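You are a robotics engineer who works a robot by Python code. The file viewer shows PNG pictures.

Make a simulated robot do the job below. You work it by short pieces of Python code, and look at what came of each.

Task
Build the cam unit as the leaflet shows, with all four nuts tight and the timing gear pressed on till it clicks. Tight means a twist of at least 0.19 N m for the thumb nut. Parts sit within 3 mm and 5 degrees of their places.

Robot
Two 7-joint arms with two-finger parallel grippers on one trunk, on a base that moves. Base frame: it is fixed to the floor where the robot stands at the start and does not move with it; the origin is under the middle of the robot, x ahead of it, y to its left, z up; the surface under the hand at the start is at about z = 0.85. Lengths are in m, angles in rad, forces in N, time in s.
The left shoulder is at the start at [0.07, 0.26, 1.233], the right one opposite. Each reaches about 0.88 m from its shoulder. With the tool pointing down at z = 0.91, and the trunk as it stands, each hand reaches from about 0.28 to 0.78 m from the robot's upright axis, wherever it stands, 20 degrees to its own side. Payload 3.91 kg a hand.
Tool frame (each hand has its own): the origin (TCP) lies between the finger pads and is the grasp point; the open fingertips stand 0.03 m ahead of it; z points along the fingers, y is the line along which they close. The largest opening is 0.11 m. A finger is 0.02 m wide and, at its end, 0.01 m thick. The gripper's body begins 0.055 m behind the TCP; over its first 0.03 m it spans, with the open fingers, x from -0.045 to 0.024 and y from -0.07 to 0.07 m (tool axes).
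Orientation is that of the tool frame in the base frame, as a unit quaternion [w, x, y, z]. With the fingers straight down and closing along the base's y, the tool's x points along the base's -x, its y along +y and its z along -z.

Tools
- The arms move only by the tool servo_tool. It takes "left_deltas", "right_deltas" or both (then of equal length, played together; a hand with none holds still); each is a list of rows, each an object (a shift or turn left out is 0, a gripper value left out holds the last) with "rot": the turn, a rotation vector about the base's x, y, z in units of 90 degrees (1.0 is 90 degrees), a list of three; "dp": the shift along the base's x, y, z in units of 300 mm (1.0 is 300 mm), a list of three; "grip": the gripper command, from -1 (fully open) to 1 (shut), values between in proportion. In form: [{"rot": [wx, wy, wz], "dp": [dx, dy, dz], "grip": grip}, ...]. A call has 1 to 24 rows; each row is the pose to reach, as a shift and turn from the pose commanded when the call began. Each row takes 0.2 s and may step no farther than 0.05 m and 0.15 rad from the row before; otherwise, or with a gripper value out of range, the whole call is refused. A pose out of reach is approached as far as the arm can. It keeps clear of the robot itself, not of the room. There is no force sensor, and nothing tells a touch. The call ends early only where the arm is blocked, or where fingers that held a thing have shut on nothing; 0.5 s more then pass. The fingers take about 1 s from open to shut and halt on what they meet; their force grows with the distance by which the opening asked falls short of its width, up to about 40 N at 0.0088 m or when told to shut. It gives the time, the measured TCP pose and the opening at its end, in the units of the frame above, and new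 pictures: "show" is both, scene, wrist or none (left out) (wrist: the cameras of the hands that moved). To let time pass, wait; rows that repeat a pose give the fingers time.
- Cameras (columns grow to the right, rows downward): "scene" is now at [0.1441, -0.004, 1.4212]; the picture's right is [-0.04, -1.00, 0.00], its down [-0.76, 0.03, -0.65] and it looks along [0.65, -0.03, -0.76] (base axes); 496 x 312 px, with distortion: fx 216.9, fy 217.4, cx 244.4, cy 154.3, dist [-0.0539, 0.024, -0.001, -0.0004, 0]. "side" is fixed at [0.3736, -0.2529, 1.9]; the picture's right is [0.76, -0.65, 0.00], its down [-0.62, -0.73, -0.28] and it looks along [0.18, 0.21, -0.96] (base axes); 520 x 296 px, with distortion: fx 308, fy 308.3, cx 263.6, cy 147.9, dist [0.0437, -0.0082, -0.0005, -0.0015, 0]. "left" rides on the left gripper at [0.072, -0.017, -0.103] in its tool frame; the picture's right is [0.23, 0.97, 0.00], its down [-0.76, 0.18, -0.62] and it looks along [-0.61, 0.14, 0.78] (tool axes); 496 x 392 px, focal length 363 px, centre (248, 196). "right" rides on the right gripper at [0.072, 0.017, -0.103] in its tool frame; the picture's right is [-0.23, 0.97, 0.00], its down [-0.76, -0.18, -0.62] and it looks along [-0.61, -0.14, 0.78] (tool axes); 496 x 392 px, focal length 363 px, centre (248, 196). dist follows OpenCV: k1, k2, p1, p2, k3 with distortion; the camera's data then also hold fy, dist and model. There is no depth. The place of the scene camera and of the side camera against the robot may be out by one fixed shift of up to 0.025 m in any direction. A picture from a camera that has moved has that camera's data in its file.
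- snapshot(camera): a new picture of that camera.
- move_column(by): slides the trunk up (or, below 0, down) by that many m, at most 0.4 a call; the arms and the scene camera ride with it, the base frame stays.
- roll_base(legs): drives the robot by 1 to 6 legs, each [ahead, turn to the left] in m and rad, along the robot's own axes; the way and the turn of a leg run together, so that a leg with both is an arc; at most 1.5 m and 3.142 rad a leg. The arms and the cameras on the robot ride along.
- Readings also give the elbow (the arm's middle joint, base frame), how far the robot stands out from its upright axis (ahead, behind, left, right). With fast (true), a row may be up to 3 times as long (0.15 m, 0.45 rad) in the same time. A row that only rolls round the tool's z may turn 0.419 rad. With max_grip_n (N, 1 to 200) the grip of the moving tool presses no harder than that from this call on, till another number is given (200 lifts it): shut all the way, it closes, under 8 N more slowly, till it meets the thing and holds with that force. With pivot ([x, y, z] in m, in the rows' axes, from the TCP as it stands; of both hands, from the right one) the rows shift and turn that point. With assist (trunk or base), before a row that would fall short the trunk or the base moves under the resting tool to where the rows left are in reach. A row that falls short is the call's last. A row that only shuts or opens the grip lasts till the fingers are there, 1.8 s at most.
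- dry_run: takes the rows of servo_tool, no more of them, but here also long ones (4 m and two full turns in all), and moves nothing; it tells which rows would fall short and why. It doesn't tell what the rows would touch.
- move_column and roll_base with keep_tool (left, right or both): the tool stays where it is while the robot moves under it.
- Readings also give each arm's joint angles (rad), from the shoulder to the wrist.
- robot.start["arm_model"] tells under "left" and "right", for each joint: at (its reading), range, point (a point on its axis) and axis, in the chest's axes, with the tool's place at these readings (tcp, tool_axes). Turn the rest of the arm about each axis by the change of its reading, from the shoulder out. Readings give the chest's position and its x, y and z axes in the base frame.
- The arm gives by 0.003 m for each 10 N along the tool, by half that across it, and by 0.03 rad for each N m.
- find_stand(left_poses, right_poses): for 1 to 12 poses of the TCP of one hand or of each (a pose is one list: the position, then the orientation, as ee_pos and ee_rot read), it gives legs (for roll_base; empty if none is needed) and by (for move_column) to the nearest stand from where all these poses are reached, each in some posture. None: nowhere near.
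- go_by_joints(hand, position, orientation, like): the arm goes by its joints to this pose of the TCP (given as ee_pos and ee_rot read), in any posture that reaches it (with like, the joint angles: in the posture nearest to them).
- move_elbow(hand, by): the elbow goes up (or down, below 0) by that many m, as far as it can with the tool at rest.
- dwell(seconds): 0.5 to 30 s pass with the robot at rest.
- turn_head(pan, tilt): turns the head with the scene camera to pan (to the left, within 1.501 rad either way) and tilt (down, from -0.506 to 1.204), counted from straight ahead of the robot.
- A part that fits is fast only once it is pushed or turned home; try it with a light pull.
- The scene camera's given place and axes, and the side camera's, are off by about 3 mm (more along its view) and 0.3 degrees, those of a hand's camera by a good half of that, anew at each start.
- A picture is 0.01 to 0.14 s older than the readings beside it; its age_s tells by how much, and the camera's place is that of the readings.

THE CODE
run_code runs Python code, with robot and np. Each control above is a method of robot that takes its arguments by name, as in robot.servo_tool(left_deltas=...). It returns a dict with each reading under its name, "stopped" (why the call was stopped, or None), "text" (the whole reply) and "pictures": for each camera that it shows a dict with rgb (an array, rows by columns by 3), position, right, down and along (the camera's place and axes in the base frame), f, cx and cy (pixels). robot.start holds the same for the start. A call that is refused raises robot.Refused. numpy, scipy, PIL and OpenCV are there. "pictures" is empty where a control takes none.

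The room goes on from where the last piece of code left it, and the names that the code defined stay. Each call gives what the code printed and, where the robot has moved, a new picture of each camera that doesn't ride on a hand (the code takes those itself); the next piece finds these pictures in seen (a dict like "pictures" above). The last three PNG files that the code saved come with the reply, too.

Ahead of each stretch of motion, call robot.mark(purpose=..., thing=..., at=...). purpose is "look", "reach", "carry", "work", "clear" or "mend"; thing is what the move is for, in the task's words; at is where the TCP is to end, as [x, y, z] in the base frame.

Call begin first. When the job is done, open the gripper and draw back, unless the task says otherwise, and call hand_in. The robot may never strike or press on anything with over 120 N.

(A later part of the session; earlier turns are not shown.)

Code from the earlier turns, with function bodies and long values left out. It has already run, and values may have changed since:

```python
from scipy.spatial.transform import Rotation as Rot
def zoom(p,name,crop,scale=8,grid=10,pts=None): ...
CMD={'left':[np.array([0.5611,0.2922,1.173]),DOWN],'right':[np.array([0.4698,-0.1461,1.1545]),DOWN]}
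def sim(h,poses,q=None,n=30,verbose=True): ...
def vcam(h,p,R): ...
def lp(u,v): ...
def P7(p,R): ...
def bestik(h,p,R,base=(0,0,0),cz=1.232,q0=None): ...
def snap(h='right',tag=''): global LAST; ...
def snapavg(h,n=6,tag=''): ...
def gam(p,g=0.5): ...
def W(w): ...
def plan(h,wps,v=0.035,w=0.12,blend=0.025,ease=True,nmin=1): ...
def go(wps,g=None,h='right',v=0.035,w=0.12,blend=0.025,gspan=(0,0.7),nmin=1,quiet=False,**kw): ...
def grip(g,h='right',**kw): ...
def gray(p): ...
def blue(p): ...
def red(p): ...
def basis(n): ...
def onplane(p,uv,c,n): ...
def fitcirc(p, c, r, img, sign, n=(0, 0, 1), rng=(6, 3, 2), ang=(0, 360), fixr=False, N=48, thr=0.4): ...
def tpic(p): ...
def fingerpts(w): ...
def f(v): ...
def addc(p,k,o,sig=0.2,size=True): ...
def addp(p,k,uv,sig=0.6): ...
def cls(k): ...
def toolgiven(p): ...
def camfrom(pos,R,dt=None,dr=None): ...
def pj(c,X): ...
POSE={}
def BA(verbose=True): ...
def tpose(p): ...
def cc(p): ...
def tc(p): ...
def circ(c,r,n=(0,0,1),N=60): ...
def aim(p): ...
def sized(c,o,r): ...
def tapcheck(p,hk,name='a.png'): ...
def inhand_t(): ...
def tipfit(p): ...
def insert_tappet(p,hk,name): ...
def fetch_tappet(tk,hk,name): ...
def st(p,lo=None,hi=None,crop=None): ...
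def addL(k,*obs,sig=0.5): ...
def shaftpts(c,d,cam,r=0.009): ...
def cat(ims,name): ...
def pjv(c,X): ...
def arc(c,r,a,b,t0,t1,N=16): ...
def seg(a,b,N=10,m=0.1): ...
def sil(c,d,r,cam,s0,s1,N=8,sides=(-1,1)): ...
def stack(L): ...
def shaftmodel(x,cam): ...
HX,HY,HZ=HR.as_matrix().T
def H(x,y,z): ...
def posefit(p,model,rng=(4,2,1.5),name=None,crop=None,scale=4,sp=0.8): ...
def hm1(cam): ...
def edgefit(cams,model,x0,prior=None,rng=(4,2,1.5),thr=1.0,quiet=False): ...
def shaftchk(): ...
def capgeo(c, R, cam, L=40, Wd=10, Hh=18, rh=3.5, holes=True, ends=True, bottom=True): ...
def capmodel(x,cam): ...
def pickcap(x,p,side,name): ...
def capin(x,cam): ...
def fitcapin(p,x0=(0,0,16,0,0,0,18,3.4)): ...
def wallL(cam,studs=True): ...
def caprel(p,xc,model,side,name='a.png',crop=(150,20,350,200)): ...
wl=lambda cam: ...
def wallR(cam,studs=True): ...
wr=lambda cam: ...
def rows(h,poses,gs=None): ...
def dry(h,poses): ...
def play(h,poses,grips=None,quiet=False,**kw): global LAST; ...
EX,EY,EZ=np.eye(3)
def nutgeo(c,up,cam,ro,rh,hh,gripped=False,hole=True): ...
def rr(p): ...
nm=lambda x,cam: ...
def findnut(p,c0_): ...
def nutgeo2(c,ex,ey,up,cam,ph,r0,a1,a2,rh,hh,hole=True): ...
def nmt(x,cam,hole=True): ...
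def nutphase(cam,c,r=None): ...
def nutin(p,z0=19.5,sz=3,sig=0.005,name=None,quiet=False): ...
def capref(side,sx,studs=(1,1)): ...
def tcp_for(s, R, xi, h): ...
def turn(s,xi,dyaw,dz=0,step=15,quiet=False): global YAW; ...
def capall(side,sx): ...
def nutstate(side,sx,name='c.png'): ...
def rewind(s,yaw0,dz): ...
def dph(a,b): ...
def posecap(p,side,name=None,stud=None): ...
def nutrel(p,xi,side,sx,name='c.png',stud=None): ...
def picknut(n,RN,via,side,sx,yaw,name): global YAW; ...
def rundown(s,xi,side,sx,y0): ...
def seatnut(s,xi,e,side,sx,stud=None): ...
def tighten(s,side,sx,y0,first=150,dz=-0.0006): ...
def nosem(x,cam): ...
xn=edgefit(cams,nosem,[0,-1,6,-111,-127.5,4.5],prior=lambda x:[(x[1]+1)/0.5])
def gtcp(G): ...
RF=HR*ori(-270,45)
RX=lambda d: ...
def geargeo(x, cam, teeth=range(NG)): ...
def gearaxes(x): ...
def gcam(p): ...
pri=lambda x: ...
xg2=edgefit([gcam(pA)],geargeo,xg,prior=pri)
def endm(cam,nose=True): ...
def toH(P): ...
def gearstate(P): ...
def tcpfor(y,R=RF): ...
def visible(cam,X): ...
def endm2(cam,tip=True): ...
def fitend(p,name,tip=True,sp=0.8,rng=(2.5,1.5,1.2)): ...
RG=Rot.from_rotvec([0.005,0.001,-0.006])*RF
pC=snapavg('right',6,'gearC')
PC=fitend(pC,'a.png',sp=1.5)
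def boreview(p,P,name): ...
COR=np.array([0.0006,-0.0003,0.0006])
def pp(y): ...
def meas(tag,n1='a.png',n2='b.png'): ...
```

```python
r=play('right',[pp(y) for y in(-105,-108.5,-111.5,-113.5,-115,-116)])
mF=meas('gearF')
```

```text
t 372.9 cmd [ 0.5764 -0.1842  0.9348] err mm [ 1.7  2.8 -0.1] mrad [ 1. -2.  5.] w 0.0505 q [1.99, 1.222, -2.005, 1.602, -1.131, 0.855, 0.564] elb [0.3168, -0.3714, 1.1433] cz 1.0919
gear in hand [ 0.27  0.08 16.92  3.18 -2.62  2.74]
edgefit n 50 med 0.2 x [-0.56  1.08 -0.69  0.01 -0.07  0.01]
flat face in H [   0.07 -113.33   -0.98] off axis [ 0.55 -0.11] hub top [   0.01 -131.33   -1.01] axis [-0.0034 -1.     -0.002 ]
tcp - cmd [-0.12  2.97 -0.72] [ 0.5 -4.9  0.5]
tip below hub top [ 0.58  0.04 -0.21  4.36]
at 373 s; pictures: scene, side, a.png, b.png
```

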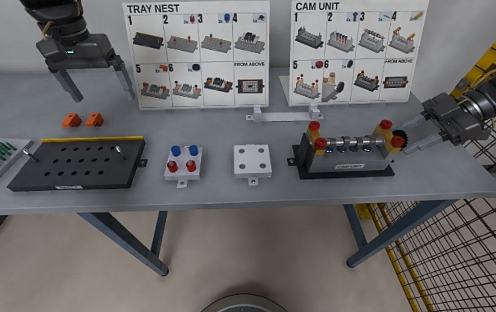

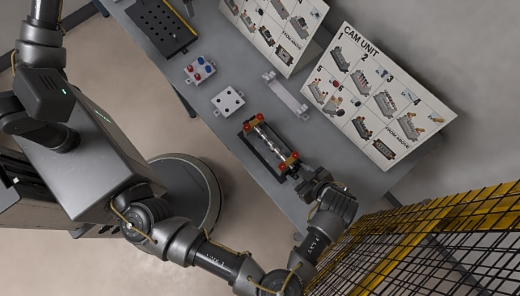

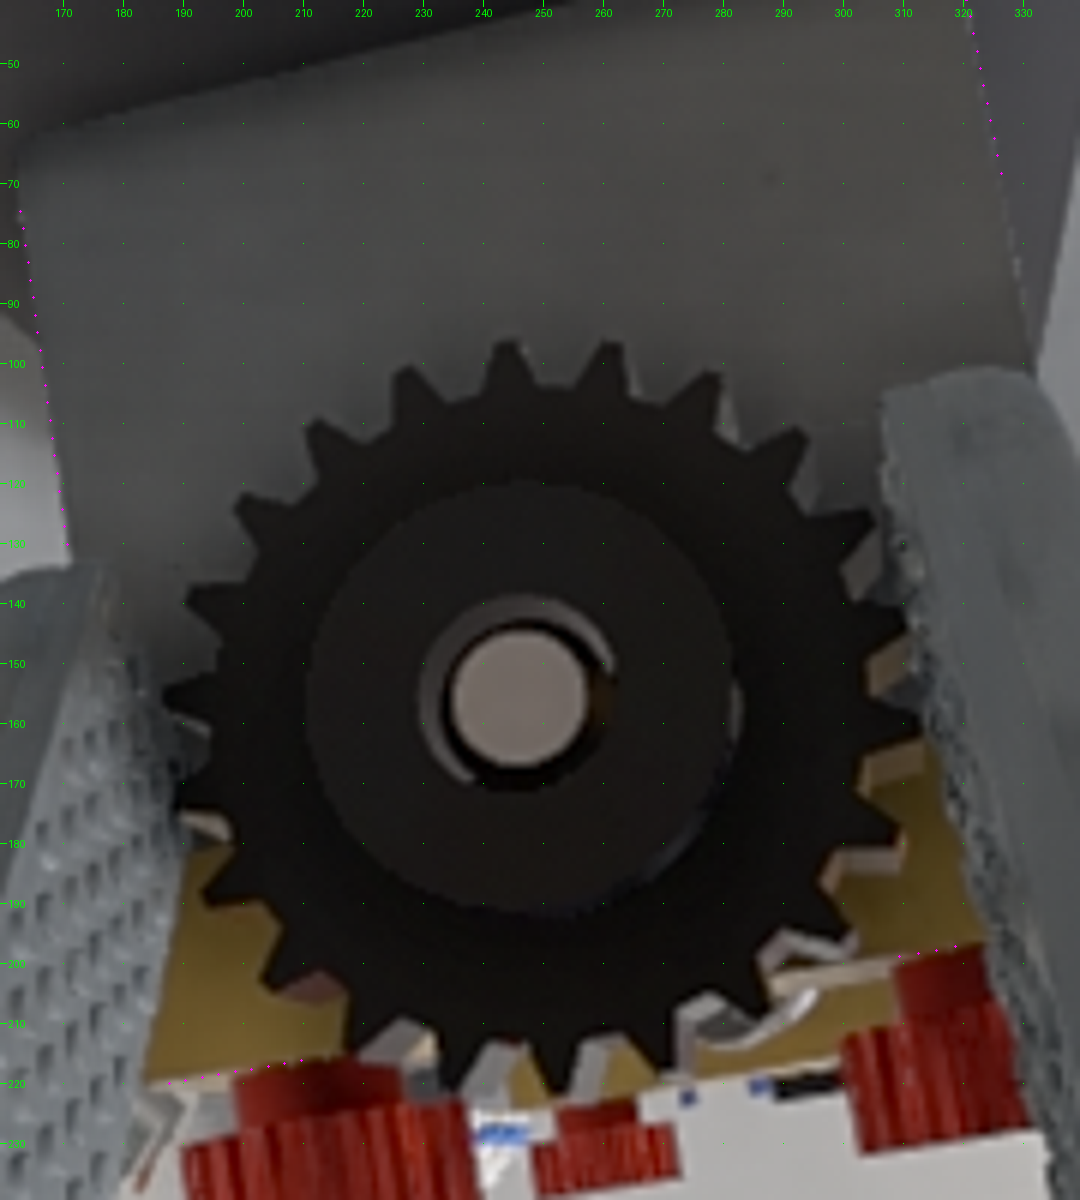

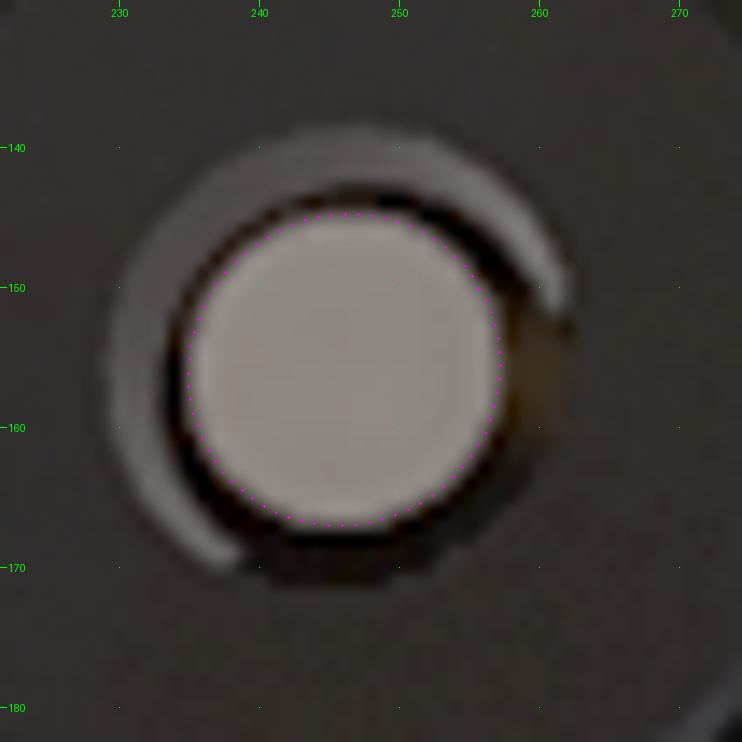

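```python
robot.mark(purpose='clear',thing='timing gear',at=[0.572,-0.212,1.05])
r=play('right',[pp(-113.5),pp(-112.7)])
r=grip(W(0.075))
r=go([([0.5765,-0.2,0.965],RG),([0.572,-0.212,1.05],RG)],g=-1,v=0.025,blend=0.015,gspan=(0.2,0.9))
pG=snapavg('right',6,'final')
zoom(gam(pG,.7),'a.png',(0,0,496,392),2,grid=0)
def avg(cam,n=8): return np.mean([robot.snapshot(camera=cam)['pictures'][cam]['rgb'].astype(float) for i in range(n)],0)
S=avg('scene');D=avg('side')
zoom(S,'b.png',(275,0,435,190),7,grid=0);zoom(D,'c.png',(225,100,325,200),10,grid=0)
```

```text
t 373.8 cmd [ 0.5764 -0.1809  0.9348] err mm [ 1.4 -0.5 -0.1] mrad [ 2. -4. -2.] w 0.0505 q [1.986, 1.22, -2.0, 1.604, -1.127, 0.853, 0.572] elb [0.3168, -0.3714, 1.1433] cz 1.0927
t 374.3 cmd [ 0.5764 -0.1809  0.9348] err mm [ 1.9 -0.2 -0.3] mrad [ 2. -4. -2.] w 0.0746 q [1.986, 1.218, -2.002, 1.602, -1.127, 0.853, 0.571] elb [0.3176, -0.3727, 1.1457] cz 1.0926
t 376.0 cmd [ 0.572 -0.212  1.05 ] err mm [ 2.3 -0.4  0.6] mrad [ 2. -0. -4.] w 0.11 q [2.391, 1.098, -2.276, 1.428, -1.367, 1.091, 0.417] elb [0.3164, -0.3517, 1.2215] cz 1.0931
at 376 s; pictures: scene, side, a.png, b.png, c.png
```

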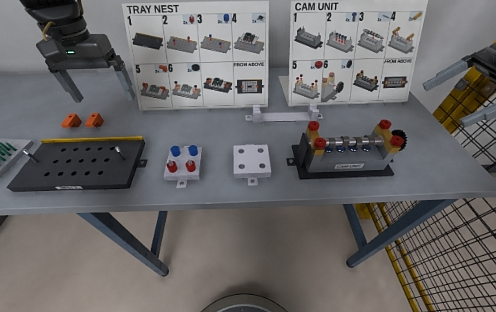

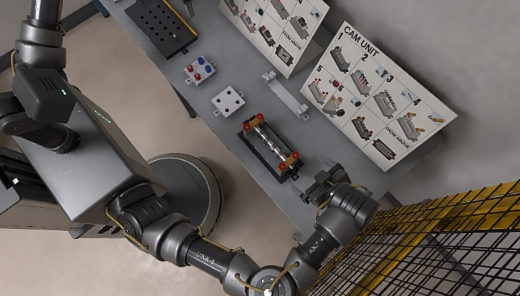

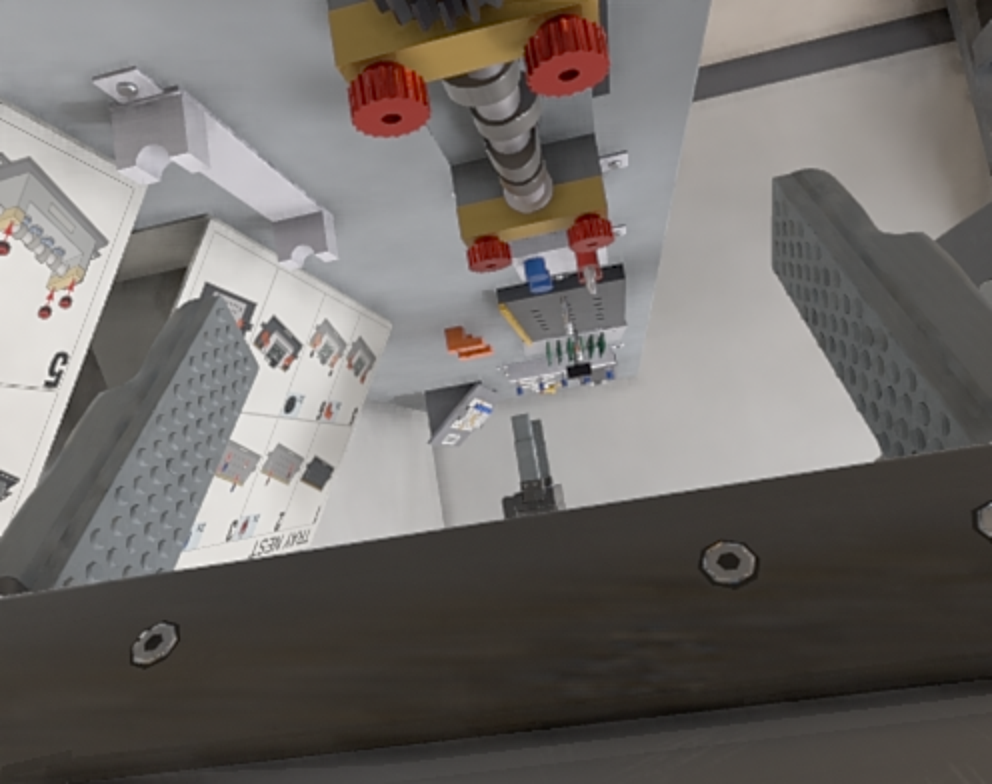

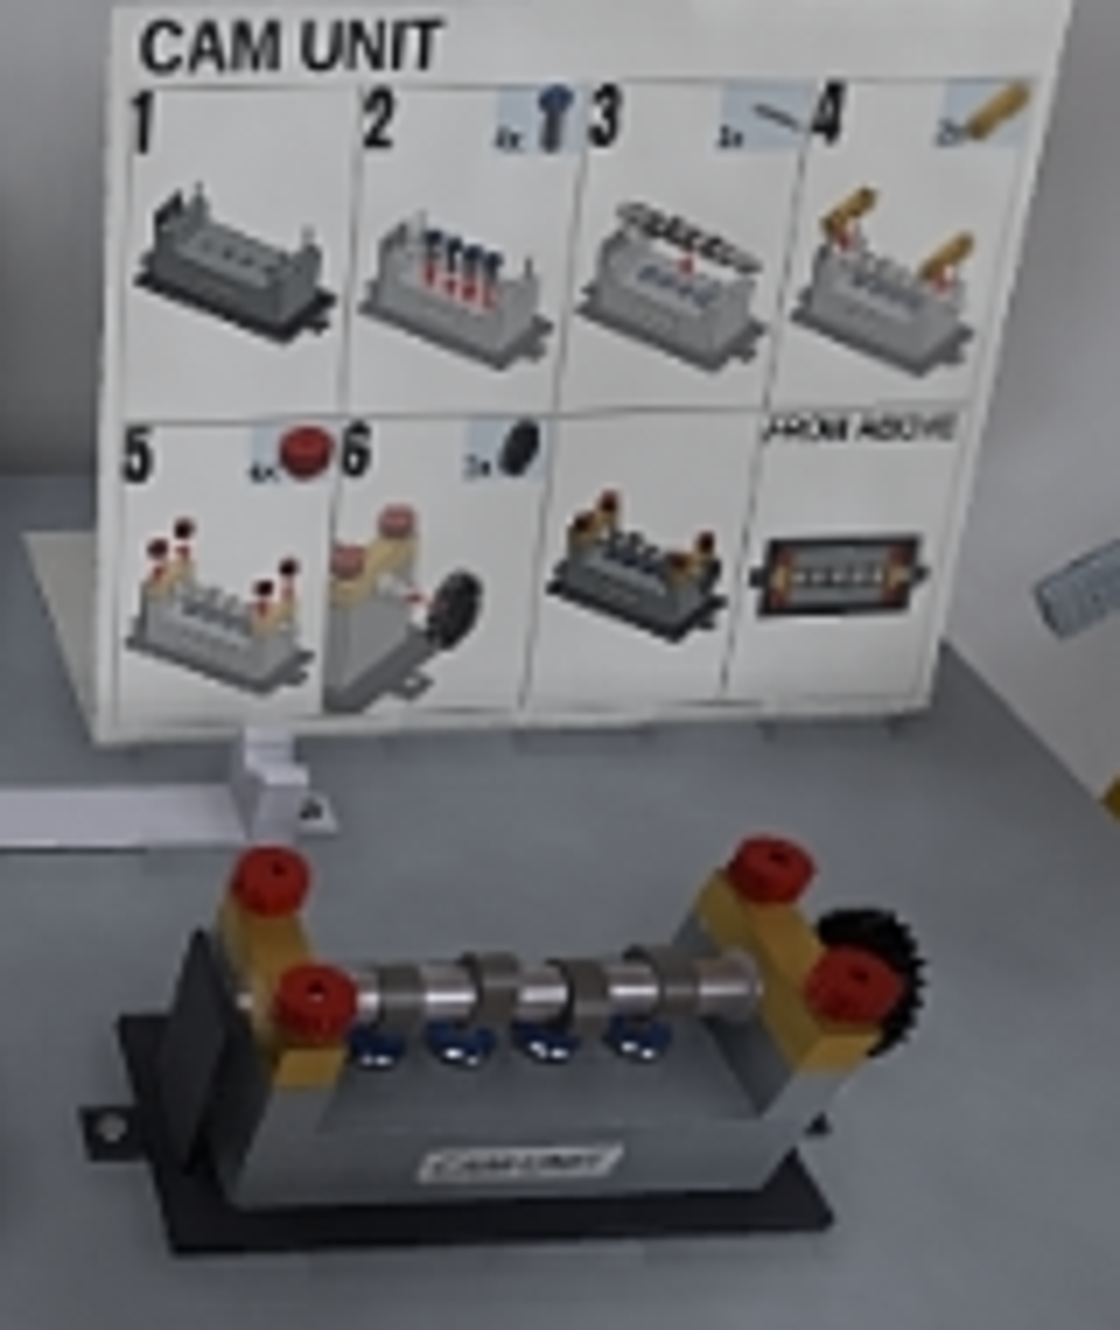

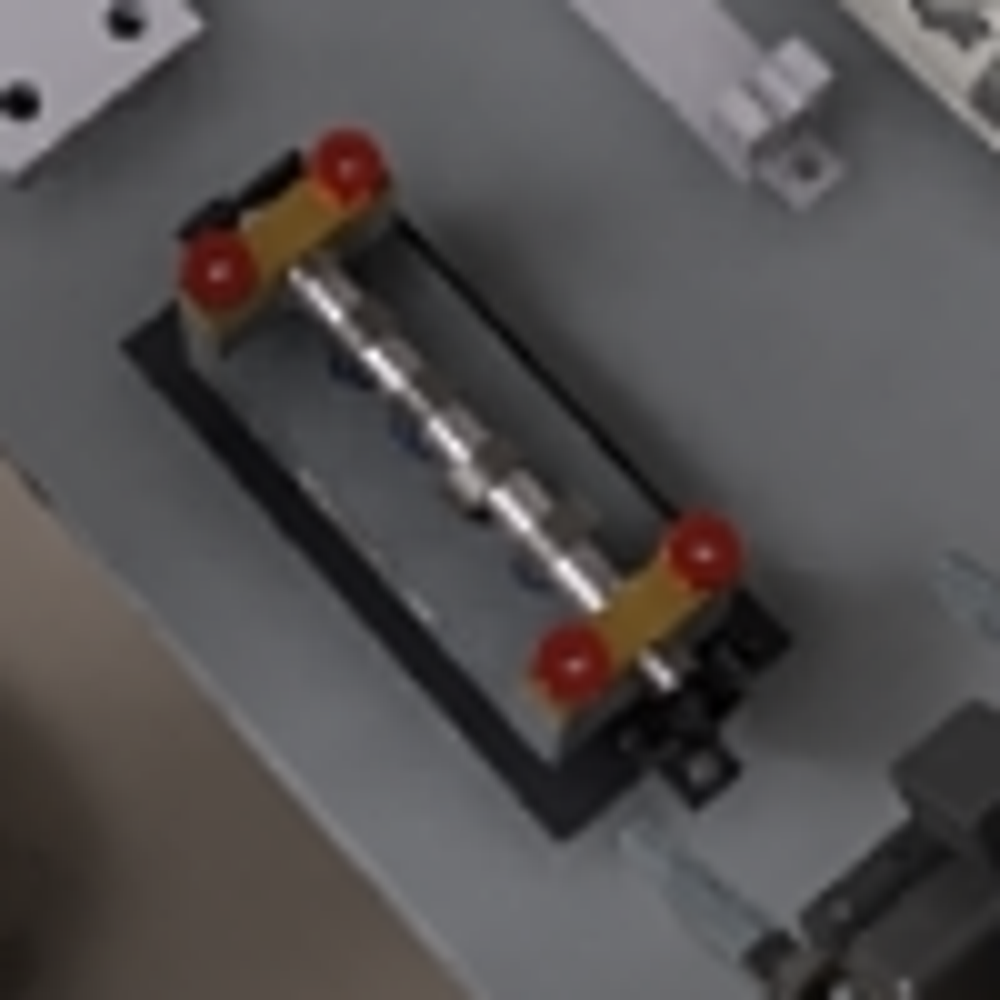

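```python
P=capall(-1,1);c=cc(pG)
L=[seg(P(-40,-10,0),P(40,-10,0),40,0),seg(P(-40,10,0),P(40,10,0),40,0),seg(P(40,-10,0),P(40,-10,-18),10,0)]
for y in(-112.7,-124.7): L.append(arc(H(xn[0],y,xn[1]),0.0257,HZ,HX,-70,70,40))
for sx in(-1,1):
    for sy in(-1,1): L.append(arc(H(sx*28,sy*88,32.3),0.011,HX,HY,0,345,24))
zoom(gam(pG,.55),'a.png',(155,0,320,145),8,pts=pjv(c,stack(L)[0]))
```

```text
at 376 s; pictures: a.png
```

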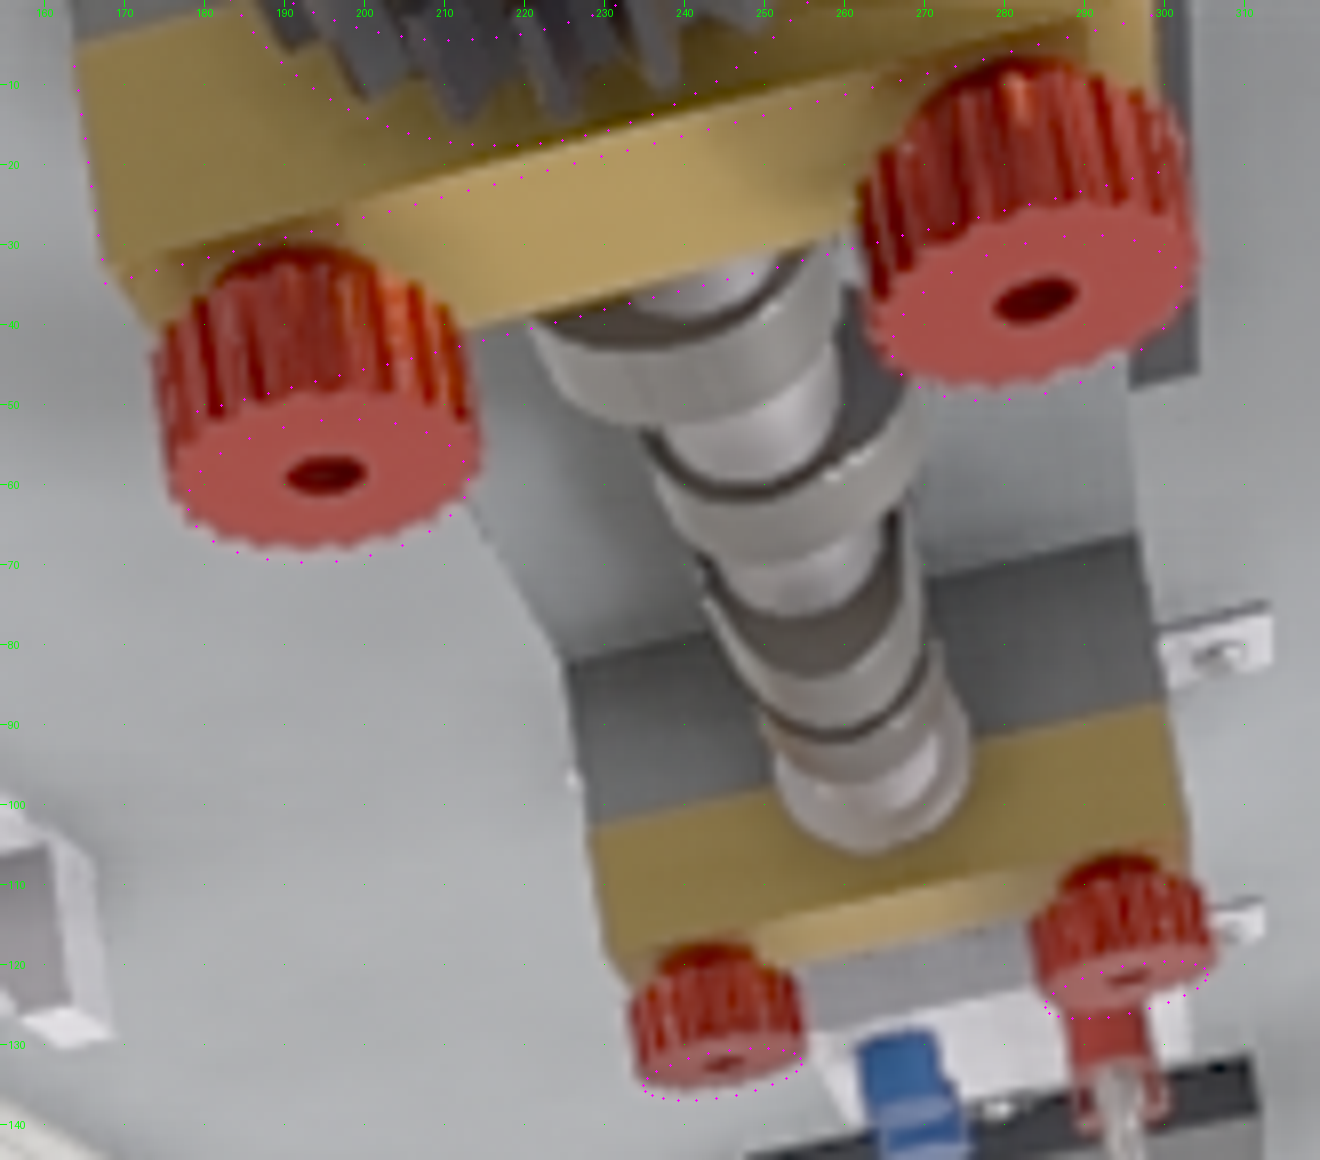

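Request:
hand_in()

```text
Handed in.
```

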